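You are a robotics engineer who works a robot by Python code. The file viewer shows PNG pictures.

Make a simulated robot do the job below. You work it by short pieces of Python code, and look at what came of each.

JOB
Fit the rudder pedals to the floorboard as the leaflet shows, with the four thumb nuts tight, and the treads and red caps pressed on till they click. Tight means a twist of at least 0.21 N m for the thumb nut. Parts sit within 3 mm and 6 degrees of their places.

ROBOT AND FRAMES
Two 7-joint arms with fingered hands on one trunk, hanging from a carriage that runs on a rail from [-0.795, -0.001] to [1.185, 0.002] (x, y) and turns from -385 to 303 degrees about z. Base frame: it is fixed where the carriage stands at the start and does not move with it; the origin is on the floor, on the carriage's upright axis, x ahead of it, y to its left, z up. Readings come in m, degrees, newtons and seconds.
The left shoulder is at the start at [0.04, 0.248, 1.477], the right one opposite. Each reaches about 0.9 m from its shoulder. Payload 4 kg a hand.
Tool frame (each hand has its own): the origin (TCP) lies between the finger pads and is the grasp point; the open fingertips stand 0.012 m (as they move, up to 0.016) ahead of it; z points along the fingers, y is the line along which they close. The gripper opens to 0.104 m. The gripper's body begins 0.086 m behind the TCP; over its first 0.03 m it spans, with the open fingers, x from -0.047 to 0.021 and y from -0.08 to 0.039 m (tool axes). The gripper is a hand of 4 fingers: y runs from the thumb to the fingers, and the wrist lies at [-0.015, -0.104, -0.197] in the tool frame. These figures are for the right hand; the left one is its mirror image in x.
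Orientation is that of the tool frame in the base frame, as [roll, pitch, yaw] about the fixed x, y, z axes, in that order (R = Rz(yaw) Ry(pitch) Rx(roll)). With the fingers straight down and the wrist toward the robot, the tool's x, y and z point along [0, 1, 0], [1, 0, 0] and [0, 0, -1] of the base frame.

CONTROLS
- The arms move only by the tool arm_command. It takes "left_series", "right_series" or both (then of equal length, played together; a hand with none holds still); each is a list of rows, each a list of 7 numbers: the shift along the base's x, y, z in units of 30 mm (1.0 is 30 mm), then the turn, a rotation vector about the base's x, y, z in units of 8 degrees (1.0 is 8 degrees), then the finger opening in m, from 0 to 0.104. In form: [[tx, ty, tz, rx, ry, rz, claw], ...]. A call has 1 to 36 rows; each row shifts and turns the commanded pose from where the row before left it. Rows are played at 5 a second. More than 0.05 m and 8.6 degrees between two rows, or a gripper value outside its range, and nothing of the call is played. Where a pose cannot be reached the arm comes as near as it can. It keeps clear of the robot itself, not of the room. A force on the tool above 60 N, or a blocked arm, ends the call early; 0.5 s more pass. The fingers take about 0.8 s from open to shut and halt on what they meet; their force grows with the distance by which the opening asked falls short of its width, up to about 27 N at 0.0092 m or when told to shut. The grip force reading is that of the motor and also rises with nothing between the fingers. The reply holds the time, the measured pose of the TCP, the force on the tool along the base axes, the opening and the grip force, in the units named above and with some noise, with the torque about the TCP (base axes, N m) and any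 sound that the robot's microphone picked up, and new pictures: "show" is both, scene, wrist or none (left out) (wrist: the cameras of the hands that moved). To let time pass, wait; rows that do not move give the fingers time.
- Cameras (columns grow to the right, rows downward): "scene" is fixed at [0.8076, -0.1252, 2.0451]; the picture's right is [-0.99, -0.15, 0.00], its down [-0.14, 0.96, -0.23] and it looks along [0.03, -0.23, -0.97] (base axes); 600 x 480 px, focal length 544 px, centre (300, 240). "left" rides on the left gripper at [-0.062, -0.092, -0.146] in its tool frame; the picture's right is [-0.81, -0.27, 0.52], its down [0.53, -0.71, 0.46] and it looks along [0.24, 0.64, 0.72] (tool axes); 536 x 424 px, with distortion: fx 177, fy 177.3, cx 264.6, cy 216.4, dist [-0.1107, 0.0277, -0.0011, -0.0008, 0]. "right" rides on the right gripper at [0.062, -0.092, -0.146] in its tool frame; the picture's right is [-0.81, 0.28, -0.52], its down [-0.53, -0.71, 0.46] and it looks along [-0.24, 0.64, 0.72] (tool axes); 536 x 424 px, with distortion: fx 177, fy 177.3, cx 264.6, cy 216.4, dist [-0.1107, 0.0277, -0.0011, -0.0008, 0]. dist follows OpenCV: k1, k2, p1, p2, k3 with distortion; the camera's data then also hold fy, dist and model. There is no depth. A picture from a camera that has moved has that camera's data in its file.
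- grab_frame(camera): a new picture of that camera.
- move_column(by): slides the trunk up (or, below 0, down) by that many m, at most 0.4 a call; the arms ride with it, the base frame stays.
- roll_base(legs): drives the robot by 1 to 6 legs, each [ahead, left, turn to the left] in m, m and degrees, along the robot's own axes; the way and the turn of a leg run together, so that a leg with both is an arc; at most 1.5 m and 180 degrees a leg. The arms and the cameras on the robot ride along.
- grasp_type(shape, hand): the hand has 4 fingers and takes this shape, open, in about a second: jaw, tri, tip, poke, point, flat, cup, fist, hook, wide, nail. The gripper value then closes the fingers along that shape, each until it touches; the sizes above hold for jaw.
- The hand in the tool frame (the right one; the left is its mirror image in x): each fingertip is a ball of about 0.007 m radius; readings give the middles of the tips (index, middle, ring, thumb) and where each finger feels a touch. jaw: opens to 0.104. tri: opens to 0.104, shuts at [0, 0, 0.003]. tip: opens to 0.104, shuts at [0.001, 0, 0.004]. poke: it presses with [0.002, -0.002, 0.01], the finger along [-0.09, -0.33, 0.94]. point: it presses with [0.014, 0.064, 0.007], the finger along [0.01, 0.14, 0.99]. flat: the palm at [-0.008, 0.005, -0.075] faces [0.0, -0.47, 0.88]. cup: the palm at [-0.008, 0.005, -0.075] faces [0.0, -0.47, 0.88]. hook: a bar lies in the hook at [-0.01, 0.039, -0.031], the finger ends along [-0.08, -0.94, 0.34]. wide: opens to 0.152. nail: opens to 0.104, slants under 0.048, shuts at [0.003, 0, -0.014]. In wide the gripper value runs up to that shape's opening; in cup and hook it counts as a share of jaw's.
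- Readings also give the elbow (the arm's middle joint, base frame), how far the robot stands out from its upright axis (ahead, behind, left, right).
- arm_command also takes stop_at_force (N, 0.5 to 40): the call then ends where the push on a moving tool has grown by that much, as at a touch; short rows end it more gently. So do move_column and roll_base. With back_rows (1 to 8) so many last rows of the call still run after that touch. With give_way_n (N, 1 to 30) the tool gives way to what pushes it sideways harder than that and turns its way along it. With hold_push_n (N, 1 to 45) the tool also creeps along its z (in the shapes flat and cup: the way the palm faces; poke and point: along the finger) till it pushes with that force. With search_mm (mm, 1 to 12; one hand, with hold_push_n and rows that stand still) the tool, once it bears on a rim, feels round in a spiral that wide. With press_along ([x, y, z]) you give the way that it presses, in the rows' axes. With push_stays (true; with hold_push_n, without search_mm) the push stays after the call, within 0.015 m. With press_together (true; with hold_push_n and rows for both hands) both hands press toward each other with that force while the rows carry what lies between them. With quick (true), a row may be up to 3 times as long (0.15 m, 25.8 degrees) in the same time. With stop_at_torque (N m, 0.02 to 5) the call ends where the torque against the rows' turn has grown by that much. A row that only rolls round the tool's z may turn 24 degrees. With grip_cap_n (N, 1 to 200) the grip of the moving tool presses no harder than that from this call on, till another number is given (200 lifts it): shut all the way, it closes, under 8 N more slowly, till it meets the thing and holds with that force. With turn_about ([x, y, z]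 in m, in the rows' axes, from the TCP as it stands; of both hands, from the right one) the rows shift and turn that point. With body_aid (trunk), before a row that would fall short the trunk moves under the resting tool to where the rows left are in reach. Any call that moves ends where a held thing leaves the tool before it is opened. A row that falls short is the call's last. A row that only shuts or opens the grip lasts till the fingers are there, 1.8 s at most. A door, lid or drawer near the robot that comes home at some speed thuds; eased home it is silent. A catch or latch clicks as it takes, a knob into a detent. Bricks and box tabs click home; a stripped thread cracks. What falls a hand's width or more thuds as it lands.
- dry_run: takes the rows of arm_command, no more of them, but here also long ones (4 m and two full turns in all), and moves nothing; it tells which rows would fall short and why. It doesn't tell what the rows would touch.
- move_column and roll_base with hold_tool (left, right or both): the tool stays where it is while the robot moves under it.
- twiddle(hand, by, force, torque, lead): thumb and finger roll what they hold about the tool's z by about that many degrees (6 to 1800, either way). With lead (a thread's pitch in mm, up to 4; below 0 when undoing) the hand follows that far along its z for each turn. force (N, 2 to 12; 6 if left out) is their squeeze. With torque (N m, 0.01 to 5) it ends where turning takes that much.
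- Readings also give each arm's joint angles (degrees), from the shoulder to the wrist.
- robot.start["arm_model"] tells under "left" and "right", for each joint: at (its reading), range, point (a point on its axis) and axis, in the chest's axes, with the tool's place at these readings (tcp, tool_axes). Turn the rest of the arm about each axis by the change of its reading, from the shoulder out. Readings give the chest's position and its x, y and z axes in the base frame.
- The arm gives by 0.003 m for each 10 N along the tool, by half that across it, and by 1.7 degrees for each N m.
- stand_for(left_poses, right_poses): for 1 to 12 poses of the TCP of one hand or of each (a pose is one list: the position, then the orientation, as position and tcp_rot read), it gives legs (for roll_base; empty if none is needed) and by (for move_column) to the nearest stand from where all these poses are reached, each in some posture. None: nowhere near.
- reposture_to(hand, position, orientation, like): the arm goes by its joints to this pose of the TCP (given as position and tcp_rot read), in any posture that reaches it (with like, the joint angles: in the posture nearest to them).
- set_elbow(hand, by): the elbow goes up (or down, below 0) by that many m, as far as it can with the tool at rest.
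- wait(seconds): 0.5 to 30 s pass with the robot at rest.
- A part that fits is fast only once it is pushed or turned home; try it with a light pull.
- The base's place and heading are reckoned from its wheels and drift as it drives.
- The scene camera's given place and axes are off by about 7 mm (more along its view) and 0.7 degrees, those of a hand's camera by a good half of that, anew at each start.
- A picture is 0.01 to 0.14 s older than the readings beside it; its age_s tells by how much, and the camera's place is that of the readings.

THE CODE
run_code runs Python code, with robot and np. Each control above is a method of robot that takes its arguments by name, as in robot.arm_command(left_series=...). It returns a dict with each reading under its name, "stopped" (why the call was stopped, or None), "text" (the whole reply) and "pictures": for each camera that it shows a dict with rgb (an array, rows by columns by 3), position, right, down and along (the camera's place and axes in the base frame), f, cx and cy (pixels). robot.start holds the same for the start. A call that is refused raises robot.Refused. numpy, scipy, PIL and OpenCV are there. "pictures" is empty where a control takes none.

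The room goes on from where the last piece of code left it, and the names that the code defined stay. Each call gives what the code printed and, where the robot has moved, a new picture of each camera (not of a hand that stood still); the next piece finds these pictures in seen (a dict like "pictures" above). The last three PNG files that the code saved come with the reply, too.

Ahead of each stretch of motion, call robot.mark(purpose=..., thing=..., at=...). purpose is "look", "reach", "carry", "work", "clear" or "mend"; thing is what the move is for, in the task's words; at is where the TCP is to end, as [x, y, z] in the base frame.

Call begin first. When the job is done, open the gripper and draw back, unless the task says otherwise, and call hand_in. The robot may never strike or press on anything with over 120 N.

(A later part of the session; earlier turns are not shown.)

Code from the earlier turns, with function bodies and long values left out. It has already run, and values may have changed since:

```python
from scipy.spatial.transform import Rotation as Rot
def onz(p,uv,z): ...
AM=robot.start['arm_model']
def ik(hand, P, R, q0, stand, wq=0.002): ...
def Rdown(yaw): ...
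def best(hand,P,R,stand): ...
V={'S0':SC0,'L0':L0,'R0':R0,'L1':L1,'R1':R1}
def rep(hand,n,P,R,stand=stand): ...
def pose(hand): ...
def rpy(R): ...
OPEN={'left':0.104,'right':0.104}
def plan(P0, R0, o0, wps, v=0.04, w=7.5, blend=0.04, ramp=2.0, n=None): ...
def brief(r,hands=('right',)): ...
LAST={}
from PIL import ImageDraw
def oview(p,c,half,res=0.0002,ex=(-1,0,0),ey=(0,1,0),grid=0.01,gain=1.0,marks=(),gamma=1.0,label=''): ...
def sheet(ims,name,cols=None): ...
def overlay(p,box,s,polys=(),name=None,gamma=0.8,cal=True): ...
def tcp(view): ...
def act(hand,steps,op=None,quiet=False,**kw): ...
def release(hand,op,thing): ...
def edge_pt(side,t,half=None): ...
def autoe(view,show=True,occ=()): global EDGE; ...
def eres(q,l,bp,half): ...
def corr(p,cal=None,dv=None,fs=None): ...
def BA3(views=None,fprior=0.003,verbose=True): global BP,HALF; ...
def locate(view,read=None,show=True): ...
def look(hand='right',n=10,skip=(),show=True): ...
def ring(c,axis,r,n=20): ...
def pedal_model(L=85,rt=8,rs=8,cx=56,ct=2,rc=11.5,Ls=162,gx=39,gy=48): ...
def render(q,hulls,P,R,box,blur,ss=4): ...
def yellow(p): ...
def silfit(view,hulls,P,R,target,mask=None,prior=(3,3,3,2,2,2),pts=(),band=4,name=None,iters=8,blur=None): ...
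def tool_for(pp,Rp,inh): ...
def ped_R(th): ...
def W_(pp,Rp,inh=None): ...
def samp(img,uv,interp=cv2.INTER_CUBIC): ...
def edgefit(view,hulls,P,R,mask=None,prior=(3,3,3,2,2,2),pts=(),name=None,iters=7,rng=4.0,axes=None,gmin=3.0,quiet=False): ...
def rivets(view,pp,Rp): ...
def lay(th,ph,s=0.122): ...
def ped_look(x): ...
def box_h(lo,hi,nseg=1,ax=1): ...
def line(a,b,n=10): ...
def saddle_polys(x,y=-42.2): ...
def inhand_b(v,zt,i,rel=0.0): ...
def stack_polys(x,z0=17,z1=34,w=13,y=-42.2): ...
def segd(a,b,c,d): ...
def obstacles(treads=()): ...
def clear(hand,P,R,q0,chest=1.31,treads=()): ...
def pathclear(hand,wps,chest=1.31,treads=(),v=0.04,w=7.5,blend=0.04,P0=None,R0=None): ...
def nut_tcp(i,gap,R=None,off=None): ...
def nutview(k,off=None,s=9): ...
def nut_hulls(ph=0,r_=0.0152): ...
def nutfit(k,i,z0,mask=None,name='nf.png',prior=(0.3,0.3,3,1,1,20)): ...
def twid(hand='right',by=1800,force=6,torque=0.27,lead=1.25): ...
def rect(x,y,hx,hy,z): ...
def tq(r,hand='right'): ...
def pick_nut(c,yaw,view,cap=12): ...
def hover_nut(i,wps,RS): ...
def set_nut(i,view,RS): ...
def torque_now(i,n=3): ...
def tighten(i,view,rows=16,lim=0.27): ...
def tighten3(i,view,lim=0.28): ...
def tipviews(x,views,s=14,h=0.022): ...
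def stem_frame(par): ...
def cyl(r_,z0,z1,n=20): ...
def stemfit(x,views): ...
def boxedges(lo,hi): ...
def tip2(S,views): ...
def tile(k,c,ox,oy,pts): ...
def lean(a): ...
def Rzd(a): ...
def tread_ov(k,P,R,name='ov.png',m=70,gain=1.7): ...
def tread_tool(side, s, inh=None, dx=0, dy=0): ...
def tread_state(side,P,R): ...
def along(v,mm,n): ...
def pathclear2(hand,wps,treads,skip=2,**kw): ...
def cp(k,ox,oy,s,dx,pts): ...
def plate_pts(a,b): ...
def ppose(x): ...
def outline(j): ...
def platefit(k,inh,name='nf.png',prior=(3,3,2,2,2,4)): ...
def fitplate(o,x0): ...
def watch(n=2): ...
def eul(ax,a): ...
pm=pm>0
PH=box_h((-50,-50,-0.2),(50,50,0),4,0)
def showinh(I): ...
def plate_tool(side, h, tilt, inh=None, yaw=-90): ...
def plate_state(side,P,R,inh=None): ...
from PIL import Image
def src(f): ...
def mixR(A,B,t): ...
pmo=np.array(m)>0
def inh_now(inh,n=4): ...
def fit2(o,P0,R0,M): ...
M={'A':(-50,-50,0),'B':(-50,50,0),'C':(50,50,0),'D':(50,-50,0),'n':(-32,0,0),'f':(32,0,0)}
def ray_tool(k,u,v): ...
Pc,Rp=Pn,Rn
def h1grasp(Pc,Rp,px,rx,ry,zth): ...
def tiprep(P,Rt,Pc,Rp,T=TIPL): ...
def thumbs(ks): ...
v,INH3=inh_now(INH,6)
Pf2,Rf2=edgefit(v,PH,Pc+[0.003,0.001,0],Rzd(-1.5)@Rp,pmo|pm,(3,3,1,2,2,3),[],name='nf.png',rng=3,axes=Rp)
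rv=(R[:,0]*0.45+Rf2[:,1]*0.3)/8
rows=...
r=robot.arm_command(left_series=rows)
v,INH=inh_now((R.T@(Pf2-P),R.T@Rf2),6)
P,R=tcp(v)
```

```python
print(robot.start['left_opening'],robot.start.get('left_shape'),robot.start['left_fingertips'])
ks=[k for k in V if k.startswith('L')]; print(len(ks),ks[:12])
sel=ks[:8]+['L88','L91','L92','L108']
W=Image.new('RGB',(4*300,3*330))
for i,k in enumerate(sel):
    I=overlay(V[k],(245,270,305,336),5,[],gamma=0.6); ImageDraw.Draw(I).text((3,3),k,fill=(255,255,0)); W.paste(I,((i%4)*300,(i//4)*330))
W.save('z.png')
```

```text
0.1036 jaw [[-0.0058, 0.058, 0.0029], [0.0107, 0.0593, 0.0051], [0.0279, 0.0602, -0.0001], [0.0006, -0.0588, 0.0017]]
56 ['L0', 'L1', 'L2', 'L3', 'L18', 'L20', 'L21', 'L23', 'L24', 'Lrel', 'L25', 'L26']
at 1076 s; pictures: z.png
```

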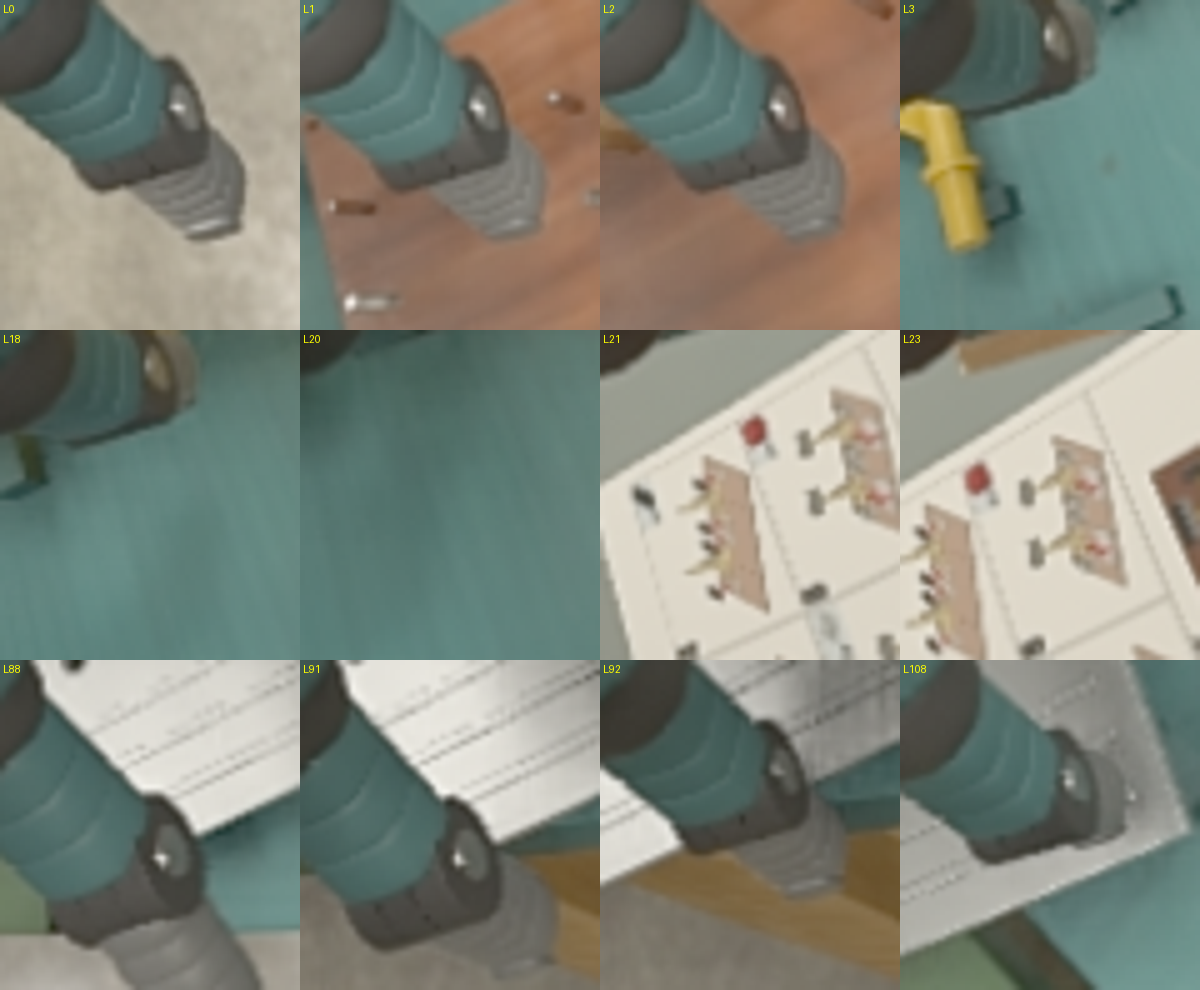

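```python
P,R=pose('left')
robot.mark(purpose='carry',thing='heel plate',at=[float(P[0]),float(P[1]),float(P[2]+0.006)])
r=act('left',[(0,0,1.0),(0,0,1.5),(0,0,2),(0,0,2),(0,0,0),(0,0,0)])
print(r['left_fingertips'])
v,INH2=inh_now(INH,6)
watch(2)
v2,INH3=inh_now(INH2,6)
thumbs(['L115',v,v2,'L101'])
```

```text
t=1078.2 stopped=None
 left: pos [1.3352, -0.5265, 0.8488] rot [177.2, 12.8, -30.2] F [0.0, -1.0, 18.5] T [0.64, -0.45, -0.06] open 0.0758 grip 12.1 q [17.9, 47.4, -6.4, 58.1, 88.2, -66.7, -56.2]
   left_mean force: [-0.02, -1.26, 15.01]
   left_touch: [[-0.0062, 0.0377, -0.0002], [0.0098, 0.0394, -0.0029], -, [0.0051, -0.0349, 0.0126]]
   right_mean force: [0.12, 0.09, -0.34]
   left joints allow a turn about the tool's z of: [30.0, -170.0]
 chest z 1.3046
[[-0.0054, 0.0407, 0.0054], [0.0107, 0.0407, 0.0047], [0.0272, 0.0448, 0.0017], [-0.0006, -0.0326, 0.0056]]
L116 dv [-1.27 -0.16  0.19] [-0.01  0.01  0.02] sd [0.75 0.43 0.39] res {'TL': [-0.1, -0.0]} {} edges 5 0.16
hole -1 [-20.7   1.    0.4] [ 5.85 -8.25  0.86]
fit [ -2.27   0.62   4.72 -12.8    7.44  -1.9 ] sd [0.09 0.11 0.32 0.61 0.31 0.1 ] mad 0.18 bias 0.09 n 200
L116 plate in tool [ 8.44 -1.98 -7.79] [-12.32   0.98  -4.48]
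plate [ 1.3457 -0.531   0.8547] [-16.14  13.02 -35.01]
tips in plate [[-10.3, -39.8, -22.3], [5.7, -38.7, -21.2], [22.5, -42.1, -18.7], [-11.3, 32.0, -6.8]]
1078.7 [1.3353, -0.5258, 0.8477] F [0.75, -1.82, 14.01] T [0.42, -0.33, -0.11] 0.0664 2.6 [[-0.006, 0.0341, 0.0017], None, None, [0.0057, -0.04, 0.0113]]
1079.2 [1.3349, -0.5255, 0.8455] F [0.9, -2.16, 11.18] T [0.36, -0.3, -0.12] 0.0612 0.5 [[-0.0057, 0.032, 0.0003], None, None, [0.0066, -0.0418, 0.0106]]
L117 dv [-0.92  0.36 -0.47] [-0.   -0.    0.01] sd [0.76 0.41 0.39] res {'TL': [-0.0, 0.1]} {} edges 5 0.08
hole -1 [-22.1   0.4  -9.1] [ 4.7  -8.74  0.58]
fit [-1.09 -2.2   7.03  3.79  3.04 -1.53] sd [0.16 0.09 0.33 0.48 0.3  0.12] mad 0.35 bias 0.16 n 200
L117 plate in tool [  7.36  -1.42 -15.13] [-8.43  3.69 -6.36]
plate [ 1.346  -0.5298  0.8587] [-13.24  15.59 -37.45]
tips in plate [[-7.5, -36.7, -25.0], [9.3, -36.5, -25.0], [26.6, -40.3, -19.6], [-9.3, 38.7, -13.1]]
at 1079 s; pictures: scene, left, nf.png, z.png
```

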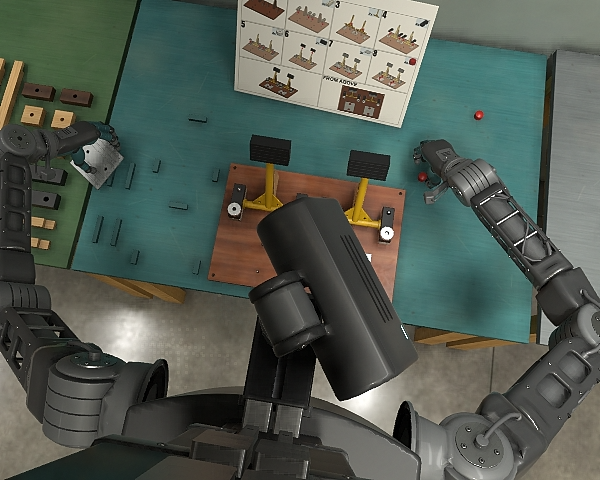

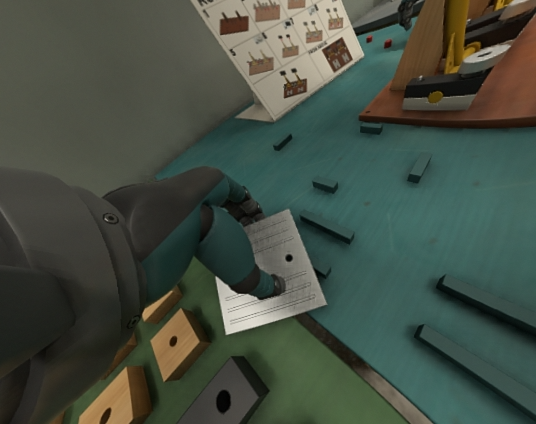

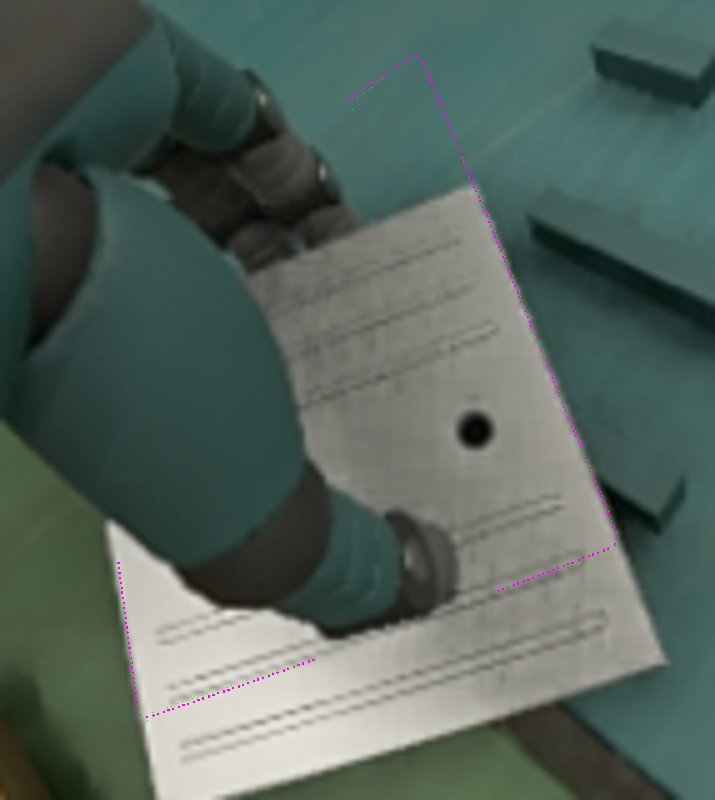

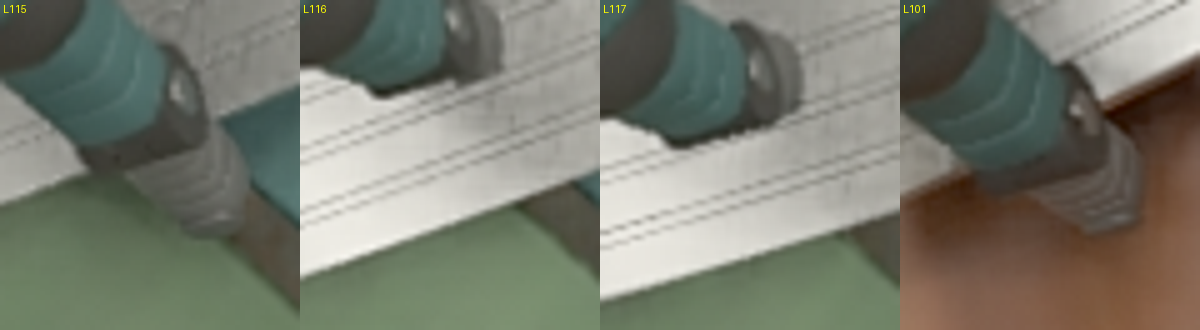

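```python
overlay(V['L117'],(200,195,340,345),7,[],'z.png')
print(LAST['r']['text'])
print(AM['left']['range'])
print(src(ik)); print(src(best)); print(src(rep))
```

```text
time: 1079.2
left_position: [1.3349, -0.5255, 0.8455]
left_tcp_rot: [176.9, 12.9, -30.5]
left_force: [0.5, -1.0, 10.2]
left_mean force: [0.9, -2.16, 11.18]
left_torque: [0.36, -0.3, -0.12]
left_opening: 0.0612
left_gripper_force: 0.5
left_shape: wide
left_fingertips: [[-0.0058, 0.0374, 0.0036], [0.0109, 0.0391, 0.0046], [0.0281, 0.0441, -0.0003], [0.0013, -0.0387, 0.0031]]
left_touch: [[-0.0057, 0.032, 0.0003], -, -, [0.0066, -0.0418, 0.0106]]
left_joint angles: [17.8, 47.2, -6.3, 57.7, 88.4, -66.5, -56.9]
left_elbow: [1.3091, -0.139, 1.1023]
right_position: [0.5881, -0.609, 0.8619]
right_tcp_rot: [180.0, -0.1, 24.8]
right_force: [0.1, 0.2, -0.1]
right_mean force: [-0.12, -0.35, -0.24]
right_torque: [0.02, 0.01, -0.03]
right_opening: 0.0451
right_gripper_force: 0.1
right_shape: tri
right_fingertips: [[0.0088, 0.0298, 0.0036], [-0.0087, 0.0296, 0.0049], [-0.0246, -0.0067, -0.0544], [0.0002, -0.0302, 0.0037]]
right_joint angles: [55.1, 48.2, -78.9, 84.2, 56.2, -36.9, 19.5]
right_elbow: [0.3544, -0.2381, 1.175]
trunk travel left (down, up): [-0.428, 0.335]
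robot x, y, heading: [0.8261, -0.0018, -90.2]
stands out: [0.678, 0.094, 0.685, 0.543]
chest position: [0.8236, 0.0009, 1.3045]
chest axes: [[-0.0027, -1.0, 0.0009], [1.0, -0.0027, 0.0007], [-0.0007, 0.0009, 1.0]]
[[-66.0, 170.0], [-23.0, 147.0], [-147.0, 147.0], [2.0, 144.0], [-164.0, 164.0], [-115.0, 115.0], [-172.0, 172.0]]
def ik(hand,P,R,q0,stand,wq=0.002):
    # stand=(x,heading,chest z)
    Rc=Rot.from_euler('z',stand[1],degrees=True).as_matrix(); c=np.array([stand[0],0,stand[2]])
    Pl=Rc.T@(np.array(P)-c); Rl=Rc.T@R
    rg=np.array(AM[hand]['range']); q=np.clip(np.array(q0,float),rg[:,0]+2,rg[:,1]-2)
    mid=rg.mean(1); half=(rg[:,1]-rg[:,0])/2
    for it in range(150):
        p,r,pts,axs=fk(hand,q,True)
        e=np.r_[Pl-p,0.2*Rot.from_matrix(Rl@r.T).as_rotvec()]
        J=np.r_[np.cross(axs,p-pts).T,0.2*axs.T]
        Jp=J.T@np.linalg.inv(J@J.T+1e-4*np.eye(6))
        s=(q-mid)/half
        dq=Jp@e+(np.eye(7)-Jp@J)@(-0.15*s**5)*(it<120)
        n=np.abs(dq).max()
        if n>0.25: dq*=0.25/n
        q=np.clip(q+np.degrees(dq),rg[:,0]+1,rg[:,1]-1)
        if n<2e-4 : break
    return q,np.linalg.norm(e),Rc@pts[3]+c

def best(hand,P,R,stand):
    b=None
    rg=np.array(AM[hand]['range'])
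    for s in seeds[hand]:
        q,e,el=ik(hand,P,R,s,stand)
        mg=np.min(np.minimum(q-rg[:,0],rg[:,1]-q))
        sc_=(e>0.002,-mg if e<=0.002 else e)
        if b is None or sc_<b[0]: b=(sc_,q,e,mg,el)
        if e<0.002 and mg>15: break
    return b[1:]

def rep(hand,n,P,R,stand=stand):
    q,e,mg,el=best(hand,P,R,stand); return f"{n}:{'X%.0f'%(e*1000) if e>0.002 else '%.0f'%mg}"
at 1079 s; pictures: z.png
```

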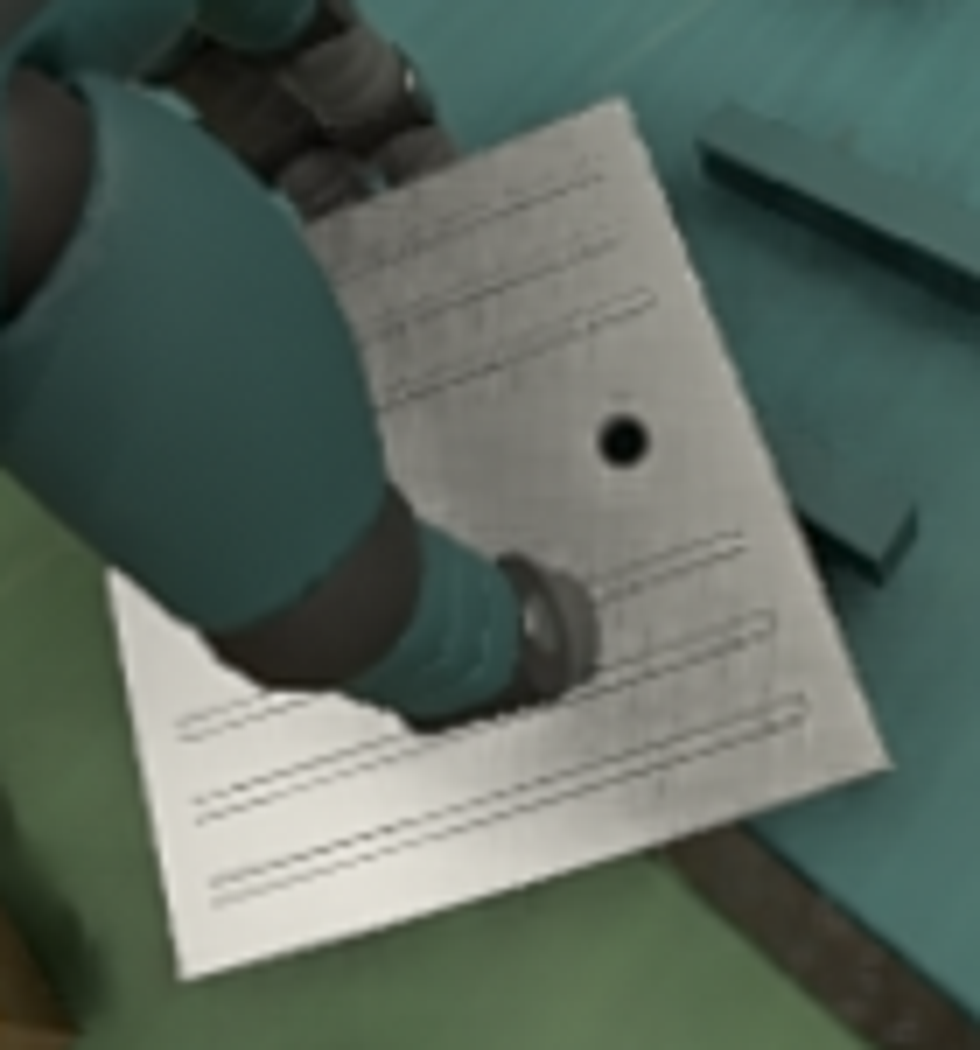

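```python
o=cp('L117',200,195,7,0,{'A':(622,95),'B':(893,768),'C':(181,982),'n':(624,441)})
Pn,Rn=fit2(o,Pc+[0.01,0.015,0.005],eul('z',-35)@eul('x',-12),M); print(Pn.round(4),rpy(Rn))
m=Image.new('L',(536,424),0); d=ImageDraw.Draw(m)
d.polygon([(0,150),(225,160),(262,190),(268,218),(250,230),(258,262),(280,272),(288,285),(284,298),(255,303),(212,280),(170,330),(0,424)],fill=255)
pm3=np.array(m)>0
Pn,Rn=edgefit('L117',PH,Pn,Rn,pm3,(3,3,2,2,2,3),[(np.array([-0.032,0,0]),np.array([200+624/7,195+441/7]))],name='nf.png',rng=3,axes=Rn); print(Pn.round(4),rpy(Rn))
for k,vv in M.items(): print(k,(Pn+Rn@np.array(vv)/1000).round(4))
P,R=tcp('L117'); print(P.round(4),rpy(R)); tiprep(P,R,Pn,Rn,LAST['r']['left_fingertips'])
q0=LAST['r']['left_joint angles']
for nm,Pq,yaw in (('pick',np.array([1.315,-0.56,0.85]),-33),('air',np.array([1.25,-0.45,0.97]),-60),('pins',np.array([0.888,-0.35,0.86]),-90),('pins hi',np.array([0.888,-0.35,0.94]),-90)):
    for t in (0,20,35,45):
        Rq=Rzd(yaw)@eul('x',t)@Rdown(0)
        q,e,el,oo,mg=clear('left',Pq,Rq,q0,1.306,('L','R')); print(nm,t,Rq[:,2].round(2),q.round(0),round(e,4),el.round(2),'%d %s'%(oo[0][0]*1000,oo[0][1]),round(mg))
```

```text
[ 0.09 -0.02 -0.03 -0.03  0.02  0.04 -0.07  0.01]
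[ 1.3546 -0.5192  0.8379] [-15.67   1.37 -34.23]
fit [-0.1  -0.08 -0.02 -0.9  -0.99 -0.06] sd [0.06 0.06 0.18 0.38 0.29 0.07] mad 0.06 bias 0.0 n 264
[ 1.3544 -0.5192  0.8379] [-16.57   0.4  -34.02]
A [ 1.2863 -0.531   0.8525]
B [ 1.3397 -0.4514  0.824 ]
C [ 1.4226 -0.5074  0.8233]
D [ 1.3691 -0.5869  0.8518]
n [ 1.3279 -0.5013  0.8381]
f [ 1.3809 -0.5371  0.8377]
[ 1.3358 -0.5264  0.8457] [176.93  12.85 -30.43]
index [ 1.3116 -0.5558  0.8454] over bench 25.2 in plate [-15.1 -54.1  -8.4]
middle [ 1.3246 -0.5654  0.8408] over bench 20.6 in plate [  1.1 -53.6 -12.9]
ring [ 1.3376 -0.5786  0.8421] over bench 21.9 in plate [ 19.3 -57.4 -12.6]
thumb [ 1.3554 -0.4933  0.8404] over bench 20.2 in plate [-13.7  20.4   8.5]
pick 0 [-0. -0. -1.] [ 18.  48. -12.  67.  77. -58. -52.] 0.0 [ 1.31 -0.14  1.1 ] 304 knuck/treadL 57
pick 20 [ 0.19  0.29 -0.94] [ 38.  50. -38.  60.  70. -67. -38.] 0.0 [ 1.31 -0.2   1.14] 276 cam/treadL 48
pick 35 [ 0.31  0.48 -0.82] [ 52.  43. -54.  47.  66. -75. -35.] 0.0 [ 1.27 -0.25  1.16] 248 cam/treadL 40
pick 45 [ 0.39  0.59 -0.71] [ 58.  33. -58.  31.  60. -81. -38.] 0.0 [ 1.23 -0.29  1.17] 233 cam/treadL 29
air 0 [-0. -0. -1.] [ -6.  66.   3. 100.  97. -69. -58.] 0.0 [ 1.37 -0.06  1.17] 224 knuck/treadL 44
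air 20 [ 0.3   0.17 -0.94] [ 27.  75. -36. 102.  87. -72. -41.] 0.0 [ 1.38 -0.11  1.23] 198 knuck/treadL 42
air 35 [ 0.5   0.29 -0.82] [ 53.  71. -64. 101.  78. -82. -32.] 0.0 [ 1.37 -0.15  1.24] 182 knuck/treadL 33
air 45 [ 0.61  0.35 -0.71] [ 66.  67. -80.  98.  75. -87. -28.] 0.0 [ 1.36 -0.19  1.25] 174 knuck/treadL 28
pins 0 [-0. -0. -1.] [ 21.  42. -53. 115.  64. -61. -40.] 0.0 [ 1.27 -0.15  1.07] 92 neck/stemL 29
pins 20 [ 0.34  0.   -0.94] [ 42.  37. -76. 113.  55. -73. -19.] 0.0 [ 1.24 -0.23  1.11] 99 thumb/stemL 31
pins 35 [ 0.57  0.   -0.82] [ 57.  29. -91. 108.  57. -81.  -8.] 0.0 [ 1.2  -0.29  1.14] 101 thumb/stemL 34
pins 45 [ 0.71  0.   -0.71] [  64.   21. -100.  103.   61.  -85.   -3.] 0.0 [ 1.16 -0.32  1.16] 103 knuck/stemR 30
pins hi 0 [-0. -0. -1.] [ 32.  47. -56. 124.  70. -65. -31.] 0.0 [ 1.29 -0.18  1.11] 106 neck/treadL 20
pins hi 20 [ 0.34  0.   -0.94] [ 57.  41. -81. 121.  66. -75. -12.] 0.0 [ 1.26 -0.27  1.17] 109 neck/treadL 23
pins hi 35 [ 0.57  0.   -0.82] [ 72.  30. -96. 116.  70. -81.  -2.] 0.0 [ 1.21 -0.32  1.21] 115 neck/treadL 28
pins hi 45 [ 0.71  0.   -0.71] [  79.   22. -104.  111.   74.  -85.    2.] 0.0 [ 1.16 -0.35  1.24] 119 neck/treadL 30
at 1079 s; pictures: nf.png
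```

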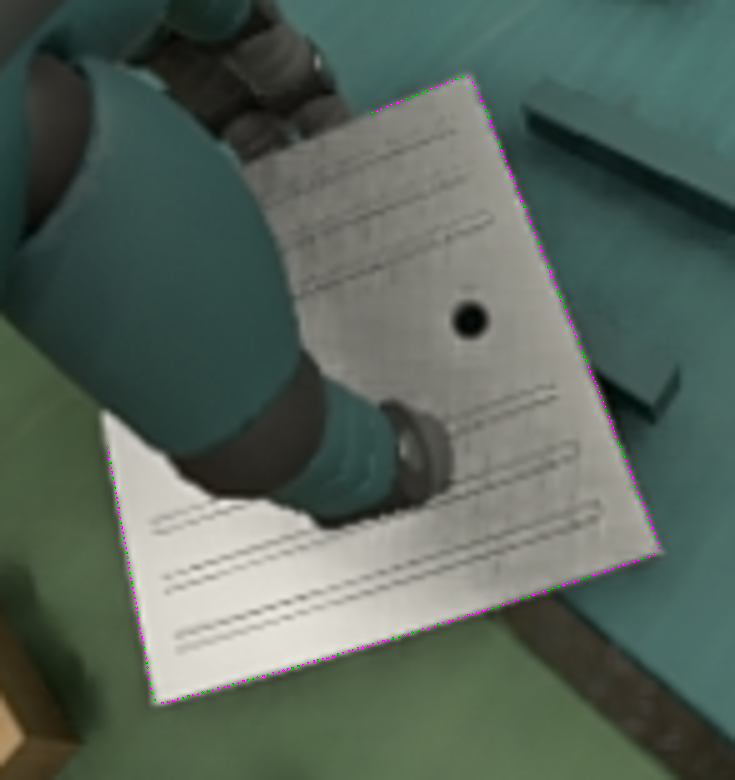

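```python
r=robot.grab_frame(camera='left'); print([l for l in r['text'].split('\n')][:8])
Pc,Rp=Pn,Rn
vdir=Rzd(-34)@np.array([0,1,0]); udir=Rzd(-34)@np.array([1,0,0])
P,R=tcp('L117')
n=4
rv=(udir*4.5+R[:,1]*5.0+np.array([0,0,-1.5]))   # tilt fingers-under, less pitch, yaw
print(rpy(Rot.from_rotvec(np.radians(rv)).as_matrix()@R))
piv=R@np.array([0.0025,0.038,0.004])
dP=piv-Rot.from_rotvec(np.radians(rv)).as_matrix()@piv+vdir*0.005+np.array([0,0,-0.001])
print(dP*1000)
robot.mark(purpose='mend',thing='heel plate',at=[float(x) for x in P+dP])
ops=[0.062,0.058,0.054,0.050]
rows=[[*[float(x) for x in dP/n/0.03],*[float(x) for x in rv/n/8],o_] for o_ in ops]+[[0,0,0,0,0,0,0.050]]*2
r=robot.arm_command(left_series=rows); OPEN['left']=0.050; LAST['r']=r; brief(r,('left',)); print(r['left_fingertips'])
v=look('left',6); P,R=tcp(v)
overlay(V[v],(195,185,345,345),6,[np.array([Pc+Rp@np.array([a,b,0])*0.05 for a,b in [(-1,-1),(-1,1),(1,1),(1,-1),(-1,-1)]])],'z.png')
```

```text
['taken']
[-178.43    7.59  -30.84]
[3.0587 3.676  1.8609]
t=1080.9 stopped=None
 left: pos [1.3355, -0.5236, 0.8486] rot [-178.4, 7.7, -30.5] F [-1.0, -2.5, 10.0] T [0.51, -0.31, -0.01] open 0.0436 grip 1.3 q [16.0, 49.4, -8.6, 63.9, 82.9, -64.2, -51.9]
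   left_mean force: [-2.06, -2.3, 11.82]
   left_touch: [[-0.0068, 0.0324, -0.007], -, [0.0275, 0.0339, -0.0119], [0.0045, -0.0268, 0.0108]]
   right_mean force: [0.09, -0.03, -0.24]
   left joints allow a turn about the tool's z of: [40.0, -180.0]
 chest z 1.3062
[[-0.0065, 0.0315, 0.0042], [0.0107, 0.03, 0.0038], [0.0272, 0.03, 0.0008], [-0.0011, -0.0243, 0.0018]]
L118 dv [-0.5  -0.31  1.27] [-0.01 -0.    0.02] sd [0.76 0.42 0.5 ] res {'TL': [-0.2, 0.1]} {} edges 5 0.09
at 1081 s; pictures: scene, left, z.png
```

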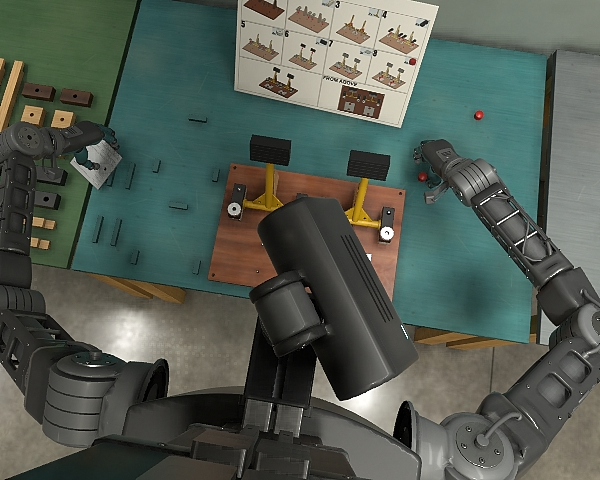

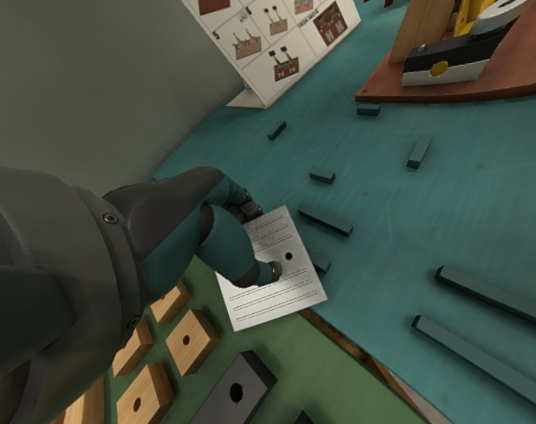

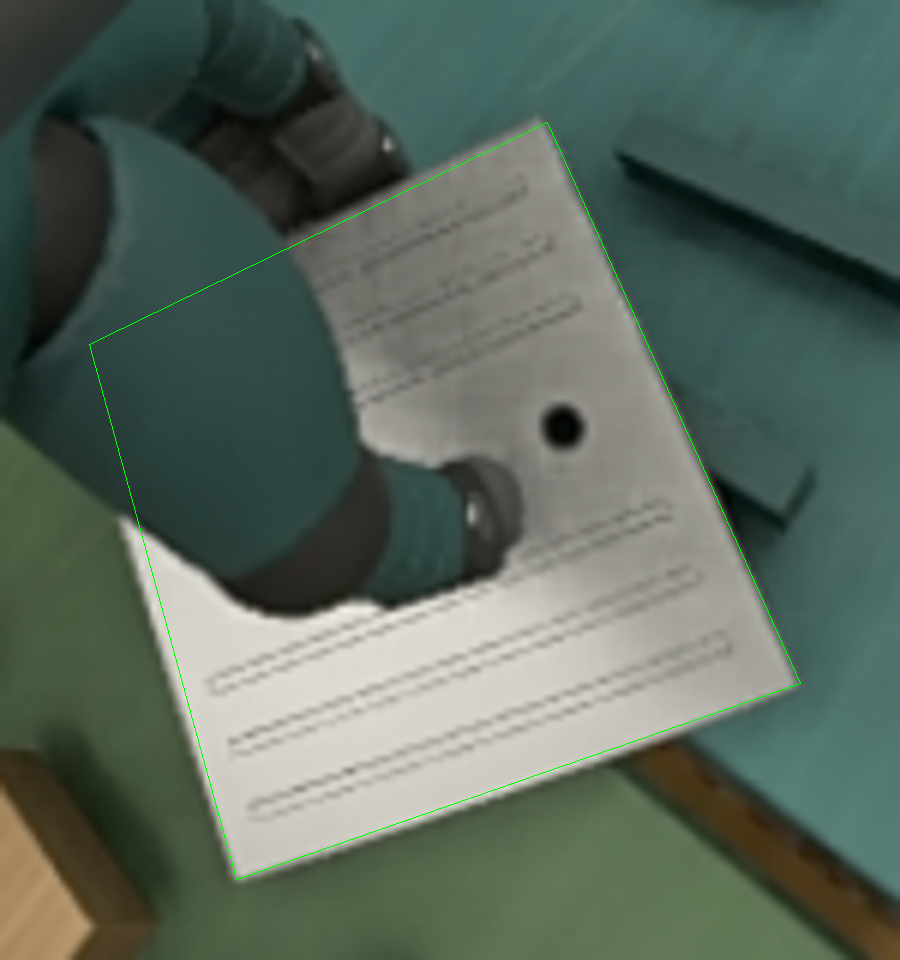

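```python
Pn,Rn=edgefit('L118',PH,Pc+[0,0,0.003],Rp@eul('x',-3),pm3,(3,3,3,3,3,3),[(np.array([-0.032,0,0]),np.array([195+563/6,185+427/6]))],name='nf.png',rng=3,axes=Rp); print(Pn.round(4),rpy(Rn))
for k,vv in M.items(): print(k,(Pn+Rn@np.array(vv)/1000).round(4))
P,R=tcp('L118'); print(P.round(4),rpy(R)); tiprep(P,R,Pn,Rn,LAST['r']['left_fingertips'])
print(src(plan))
```

```text
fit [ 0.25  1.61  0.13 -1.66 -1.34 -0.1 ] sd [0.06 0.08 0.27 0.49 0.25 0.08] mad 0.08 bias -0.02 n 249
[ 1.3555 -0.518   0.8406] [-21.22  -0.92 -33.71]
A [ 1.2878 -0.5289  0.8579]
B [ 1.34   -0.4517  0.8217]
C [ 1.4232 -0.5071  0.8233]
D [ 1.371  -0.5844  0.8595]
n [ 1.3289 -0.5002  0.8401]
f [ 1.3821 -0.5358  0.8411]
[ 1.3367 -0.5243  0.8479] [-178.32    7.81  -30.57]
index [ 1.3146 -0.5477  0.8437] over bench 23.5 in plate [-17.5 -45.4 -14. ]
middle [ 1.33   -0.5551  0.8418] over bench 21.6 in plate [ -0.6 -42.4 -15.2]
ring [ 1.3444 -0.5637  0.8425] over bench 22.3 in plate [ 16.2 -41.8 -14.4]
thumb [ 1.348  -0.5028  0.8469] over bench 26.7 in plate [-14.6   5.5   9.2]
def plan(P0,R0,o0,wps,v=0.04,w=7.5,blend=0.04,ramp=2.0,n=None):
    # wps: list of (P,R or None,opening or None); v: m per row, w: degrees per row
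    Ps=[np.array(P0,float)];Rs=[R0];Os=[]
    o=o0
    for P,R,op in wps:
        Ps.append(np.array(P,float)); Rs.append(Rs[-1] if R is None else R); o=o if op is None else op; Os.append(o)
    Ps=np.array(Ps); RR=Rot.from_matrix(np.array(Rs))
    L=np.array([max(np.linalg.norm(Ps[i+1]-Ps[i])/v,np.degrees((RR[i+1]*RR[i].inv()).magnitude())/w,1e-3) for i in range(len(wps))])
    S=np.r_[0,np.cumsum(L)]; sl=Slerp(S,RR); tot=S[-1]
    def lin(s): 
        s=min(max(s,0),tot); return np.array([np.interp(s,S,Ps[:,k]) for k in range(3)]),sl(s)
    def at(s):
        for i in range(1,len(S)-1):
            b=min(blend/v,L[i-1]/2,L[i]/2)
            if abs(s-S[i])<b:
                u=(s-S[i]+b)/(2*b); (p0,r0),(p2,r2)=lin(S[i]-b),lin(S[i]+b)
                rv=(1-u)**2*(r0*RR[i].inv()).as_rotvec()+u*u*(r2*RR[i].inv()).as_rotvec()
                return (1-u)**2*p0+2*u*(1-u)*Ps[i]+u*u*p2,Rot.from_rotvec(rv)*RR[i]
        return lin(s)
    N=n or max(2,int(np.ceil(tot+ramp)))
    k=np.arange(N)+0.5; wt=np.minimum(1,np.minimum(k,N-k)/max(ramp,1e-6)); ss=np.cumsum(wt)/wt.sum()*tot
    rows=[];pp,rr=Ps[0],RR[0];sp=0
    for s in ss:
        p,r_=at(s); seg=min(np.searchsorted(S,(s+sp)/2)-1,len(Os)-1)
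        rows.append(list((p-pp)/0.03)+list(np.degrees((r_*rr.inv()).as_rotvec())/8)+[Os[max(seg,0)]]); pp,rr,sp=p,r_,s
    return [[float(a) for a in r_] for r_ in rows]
at 1081 s; pictures: nf.png
```

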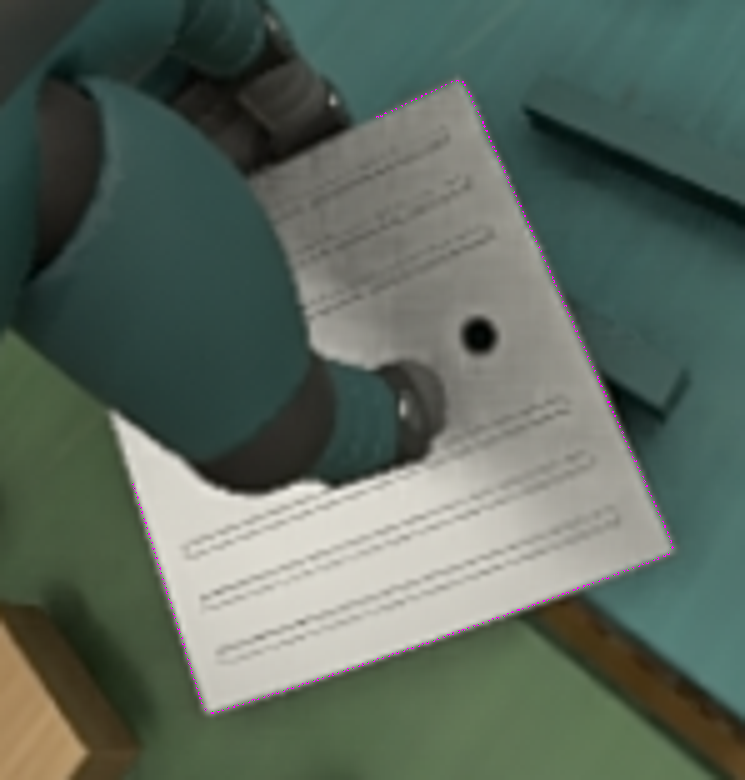

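```python
Pc,Rp=Pn,Rn
vdir=Rzd(-33.7)@np.array([0,1,0]); udir=Rzd(-33.7)@np.array([1,0,0])
P,R=tcp('L118')
ball=lambda g:np.array([0.0025,g/2+0.0065,0.004])
b0=P+R@np.array([0.0021,0.0308,0.004]); b1=b0+vdir*0.008+[0,0,0.005]
R1=Rzd(-33.7)@eul('x',38)@eul('y',4)@Rdown(0)
Pcmd=P+np.array([0.0014,0.0016,-0.0082])
fr=[0.08,0.2,0.34,0.48,0.62,0.76,0.9,1.0]; gs=[0.050,0.050,0.045,0.040,0.034,0.028,0.022,0.016]
pre=[0.45,0.0,0,0,0,0,0,0]
rows=[];pp,rr=Pcmd,R
for f,g,k in zip(fr,gs,pre):
    Rk=mixR(R,R1,f); Pk=b0+(b1-b0)*f-Rk@ball(g)+k*(Pcmd-P)
    rows.append([*[float(x) for x in (Pk-pp)/0.03],*[float(x) for x in Rot.from_matrix(Rk@rr.T).as_rotvec(degrees=True)/8],g]); pp,rr=Pk,Rk
rows+=[[0,0,0,0,0,0,gs[-1]]]*2
print(np.round(np.array(rows)*[30,30,30,8,8,8,1],3)); print(pp,rpy(rr))
print(robot.dry_run(left_series=rows)['text'])
```

```text
[[-0.426  0.131  6.552  2.302 -1.798 -0.33   0.05 ]
 [-0.236 -0.524  6.61   3.453 -2.697 -0.494  0.05 ]
 [-0.97  -2.     2.738  4.029 -3.146 -0.577  0.045]
 [-1.085 -2.054  2.224  4.029 -3.146 -0.577  0.04 ]
 [-1.407 -2.438  1.503  4.029 -3.146 -0.577  0.034]
 [-1.424 -2.352  0.914  4.029 -3.146 -0.577  0.028]
 [-1.394 -2.209  0.344  4.029 -3.146 -0.577  0.022]
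 [-1.326 -2.022 -0.617  2.878 -2.247 -0.412  0.016]
 [ 0.     0.     0.     0.     0.     0.     0.016]
 [ 0.     0.     0.     0.     0.     0.     0.016]]
[ 1.3298 -0.5362  0.8599] [-141.93    3.15  -31.23]
every row is in reach
left fingertips at the last pose, as now bent (base frame): [[1.309, -0.549, 0.838], [1.324, -0.556, 0.838], [1.337, -0.566, 0.84], [1.338, -0.514, 0.874]]
at 1081 s; pictures: scene
```

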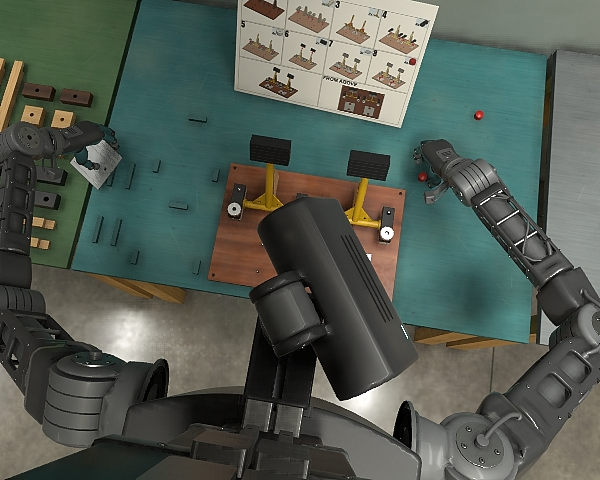

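```python
robot.mark(purpose='mend',thing='heel plate',at=[float(x) for x in pp])
r=robot.arm_command(left_series=rows); OPEN['left']=0.016; LAST['r']=r; brief(r,('left',)); print(r['left_fingertips'])
v=look('left',6); P,R=tcp(v); print(P.round(4),rpy(R))
Pe=Pc+[0,0,0.002]; Re=Rp@eul('x',-2.5)
overlay(V[v],(185,175,365,355),5,[np.array([Pe+Re@np.array([a,b,0])*0.05 for a,b in [(-1,-1),(-1,1),(1,1),(1,-1),(-1,-1)]])],'z.png')
```

```text
t=1083.0 stopped=None
 left: pos [1.3271, -0.5331, 0.8594] rot [-142.7, 3.3, -31.3] F [-0.5, 0.1, -0.5] T [0.0, 0.01, -0.01] open 0.0149 grip 0.1 q [44.1, 40.9, -34.1, 49.0, 54.2, -85.5, -37.8]
   left_mean force: [0.22, 0.03, 0.06]
   right_mean force: [0.0, 0.2, 0.14]
   left joints allow a turn about the tool's z of: [20.0, -130.0]
 chest z 1.3059
[[-0.0063, 0.0151, 0.0038], [0.0114, 0.0152, 0.004], [0.0271, 0.0161, -0.0004], [0.0, -0.0157, 0.003]]
L119 dv [-0.41  0.07  0.38] [0. 0. 0.] sd [0.51 0.48 0.51] res {} {} edges 0 0.0
[ 1.3273 -0.5331  0.8592] [-142.54    3.36  -31.36]
at 1083 s; pictures: scene, left, z.png
```

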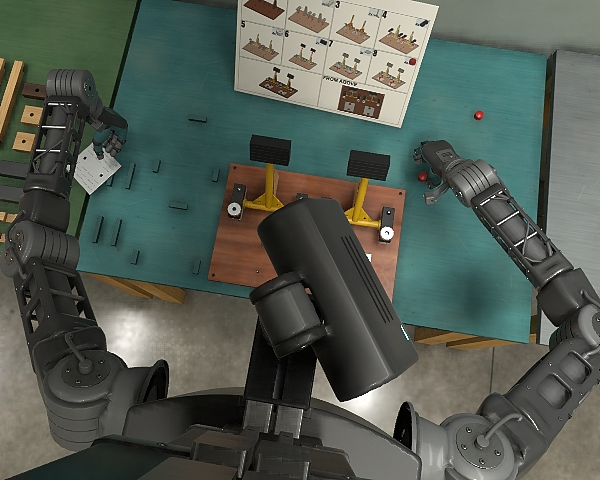

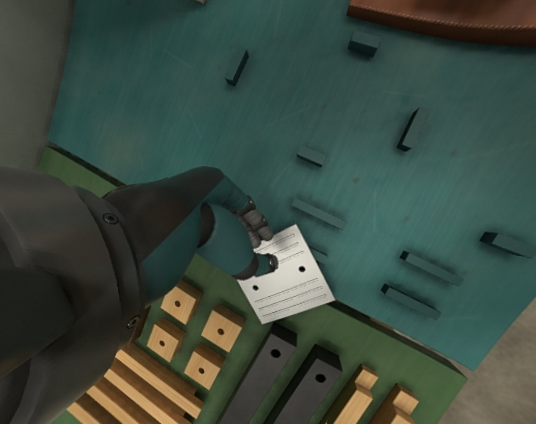

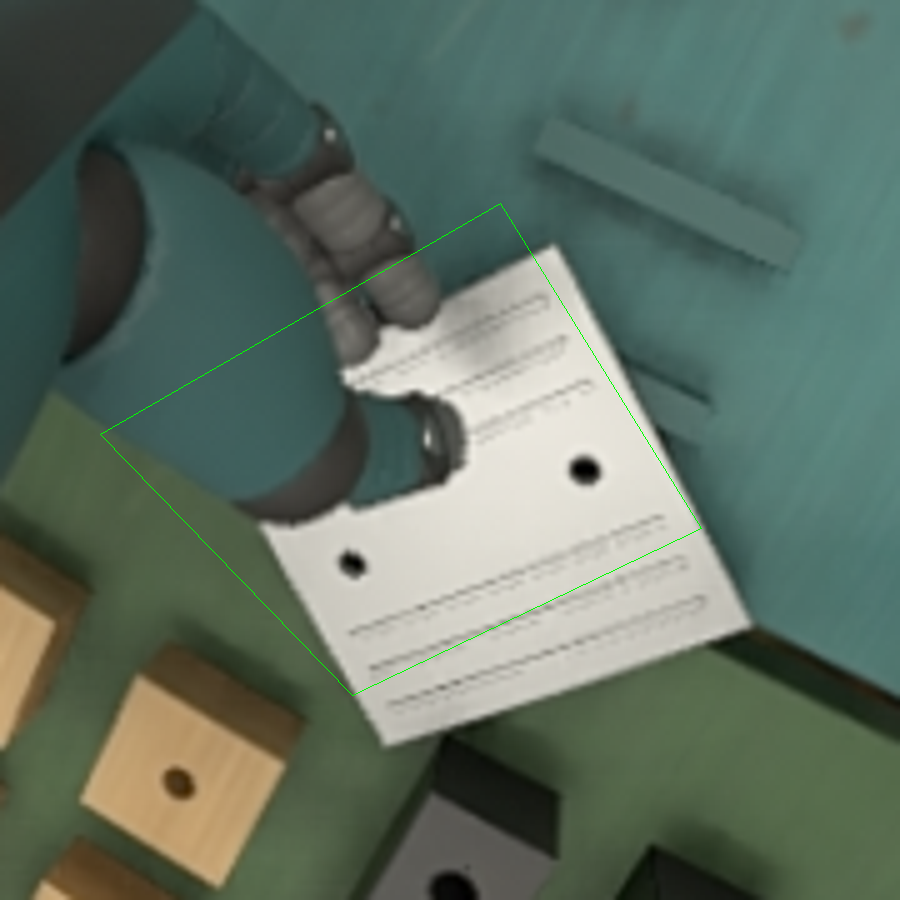

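```python
o=cp('L119',185,175,5,0,{'A':(553,244),'B':(752,625),'C':(385,747),'n':(585,470),'f':(352,563)})
Pn,Rn=fit2(o,Pc+[0.01,0.02,-0.008],eul('z',-28),M); print(Pn.round(4),rpy(Rn))
m=Image.new('L',(536,424),0); d=ImageDraw.Draw(m)
d.polygon([(0,150),(225,160),(262,190),(278,232),(274,245),(282,262),(276,276),(240,284),(212,280),(170,330),(0,424)],fill=255)
pm4=np.array(m)>0
Pn,Rn=edgefit('L119',PH,Pn,Rn,pm4,(3,3,1,2,2,3),[(np.array(M[n_])/1000,uv) for k_,n_,uv in o if n_ in 'nf'],name='nf.png',rng=3,axes=Rn); print(Pn.round(4),rpy(Rn))
for k,vv in M.items(): print(k,(Pn+Rn@np.array(vv)/1000).round(4))
q=corr(V['L119'])
for nm,(u,vv),z in [('bar1 bottom a',(447,736),0.8202),('bar1 bottom b',(560,795),0.8202),('bar1 top a',(433,790),0.8402),('bar2 bottom a',(652,848),0.8202),('wood a',(305,718),0.8202),('wood b',(170,645),0.8202),('rail1 far',(548,135),0.8302),('rail1 near',(795,252),0.8302),('rail2 near',(705,425),0.8302)]:
    print(nm,onz(q,(185+u/5,175+vv/5),z).round(4))
c=np.array([1.36,-0.46,0.8252])
I1=oview(corr(V['L119']),c,0.16,res=0.0004,gain=1.2,label='L119'); I2=oview(corr(V['S0']),c,0.16,res=0.0004,gain=1.0,label='start')
sheet([I1,I2],'z.png') if False else None
W=Image.new('RGB',(I1.width*2,I1.height)); W.paste(I1,(0,0)); W.paste(I2,(I1.width,0)); W.save('z.png')
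```

```text
[ 0.13 -0.1  -0.05  0.04  0.1  -0.04 -0.18 -0.01  0.01  0.12]
[ 1.3622 -0.5044  0.8297] [ -3.01   5.14 -36.57]
fit [-0.29 -0.    0.43 -0.33 -0.29 -0.23] sd [0.07 0.12 0.29 0.26 0.21 0.1 ] mad 0.08 bias 0.02 n 203
[ 1.362  -0.5043  0.8301] [ -3.36   4.84 -36.78]
A [ 1.2925 -0.5146  0.8372]
B [ 1.3518 -0.4343  0.8314]
C [ 1.4316 -0.494   0.823 ]
D [ 1.3723 -0.5742  0.8288]
n [ 1.3365 -0.4852  0.8328]
f [ 1.3876 -0.5234  0.8274]
bar1 bottom a [ 1.4217 -0.4811  0.8202]
bar1 bottom b [ 1.4211 -0.4485  0.8202]
bar1 top a [ 1.4229 -0.4811  0.8402]
bar2 bottom a [ 1.4222 -0.4214  0.8202]
wood a [ 1.4381 -0.5159  0.8202]
wood b [ 1.4401 -0.5578  0.8202]
rail1 far [ 1.2716 -0.5269  0.8302]
rail1 near [ 1.2712 -0.4662  0.8302]
rail2 near [ 1.315  -0.4658  0.8302]
at 1083 s; pictures: nf.png, z.png
```

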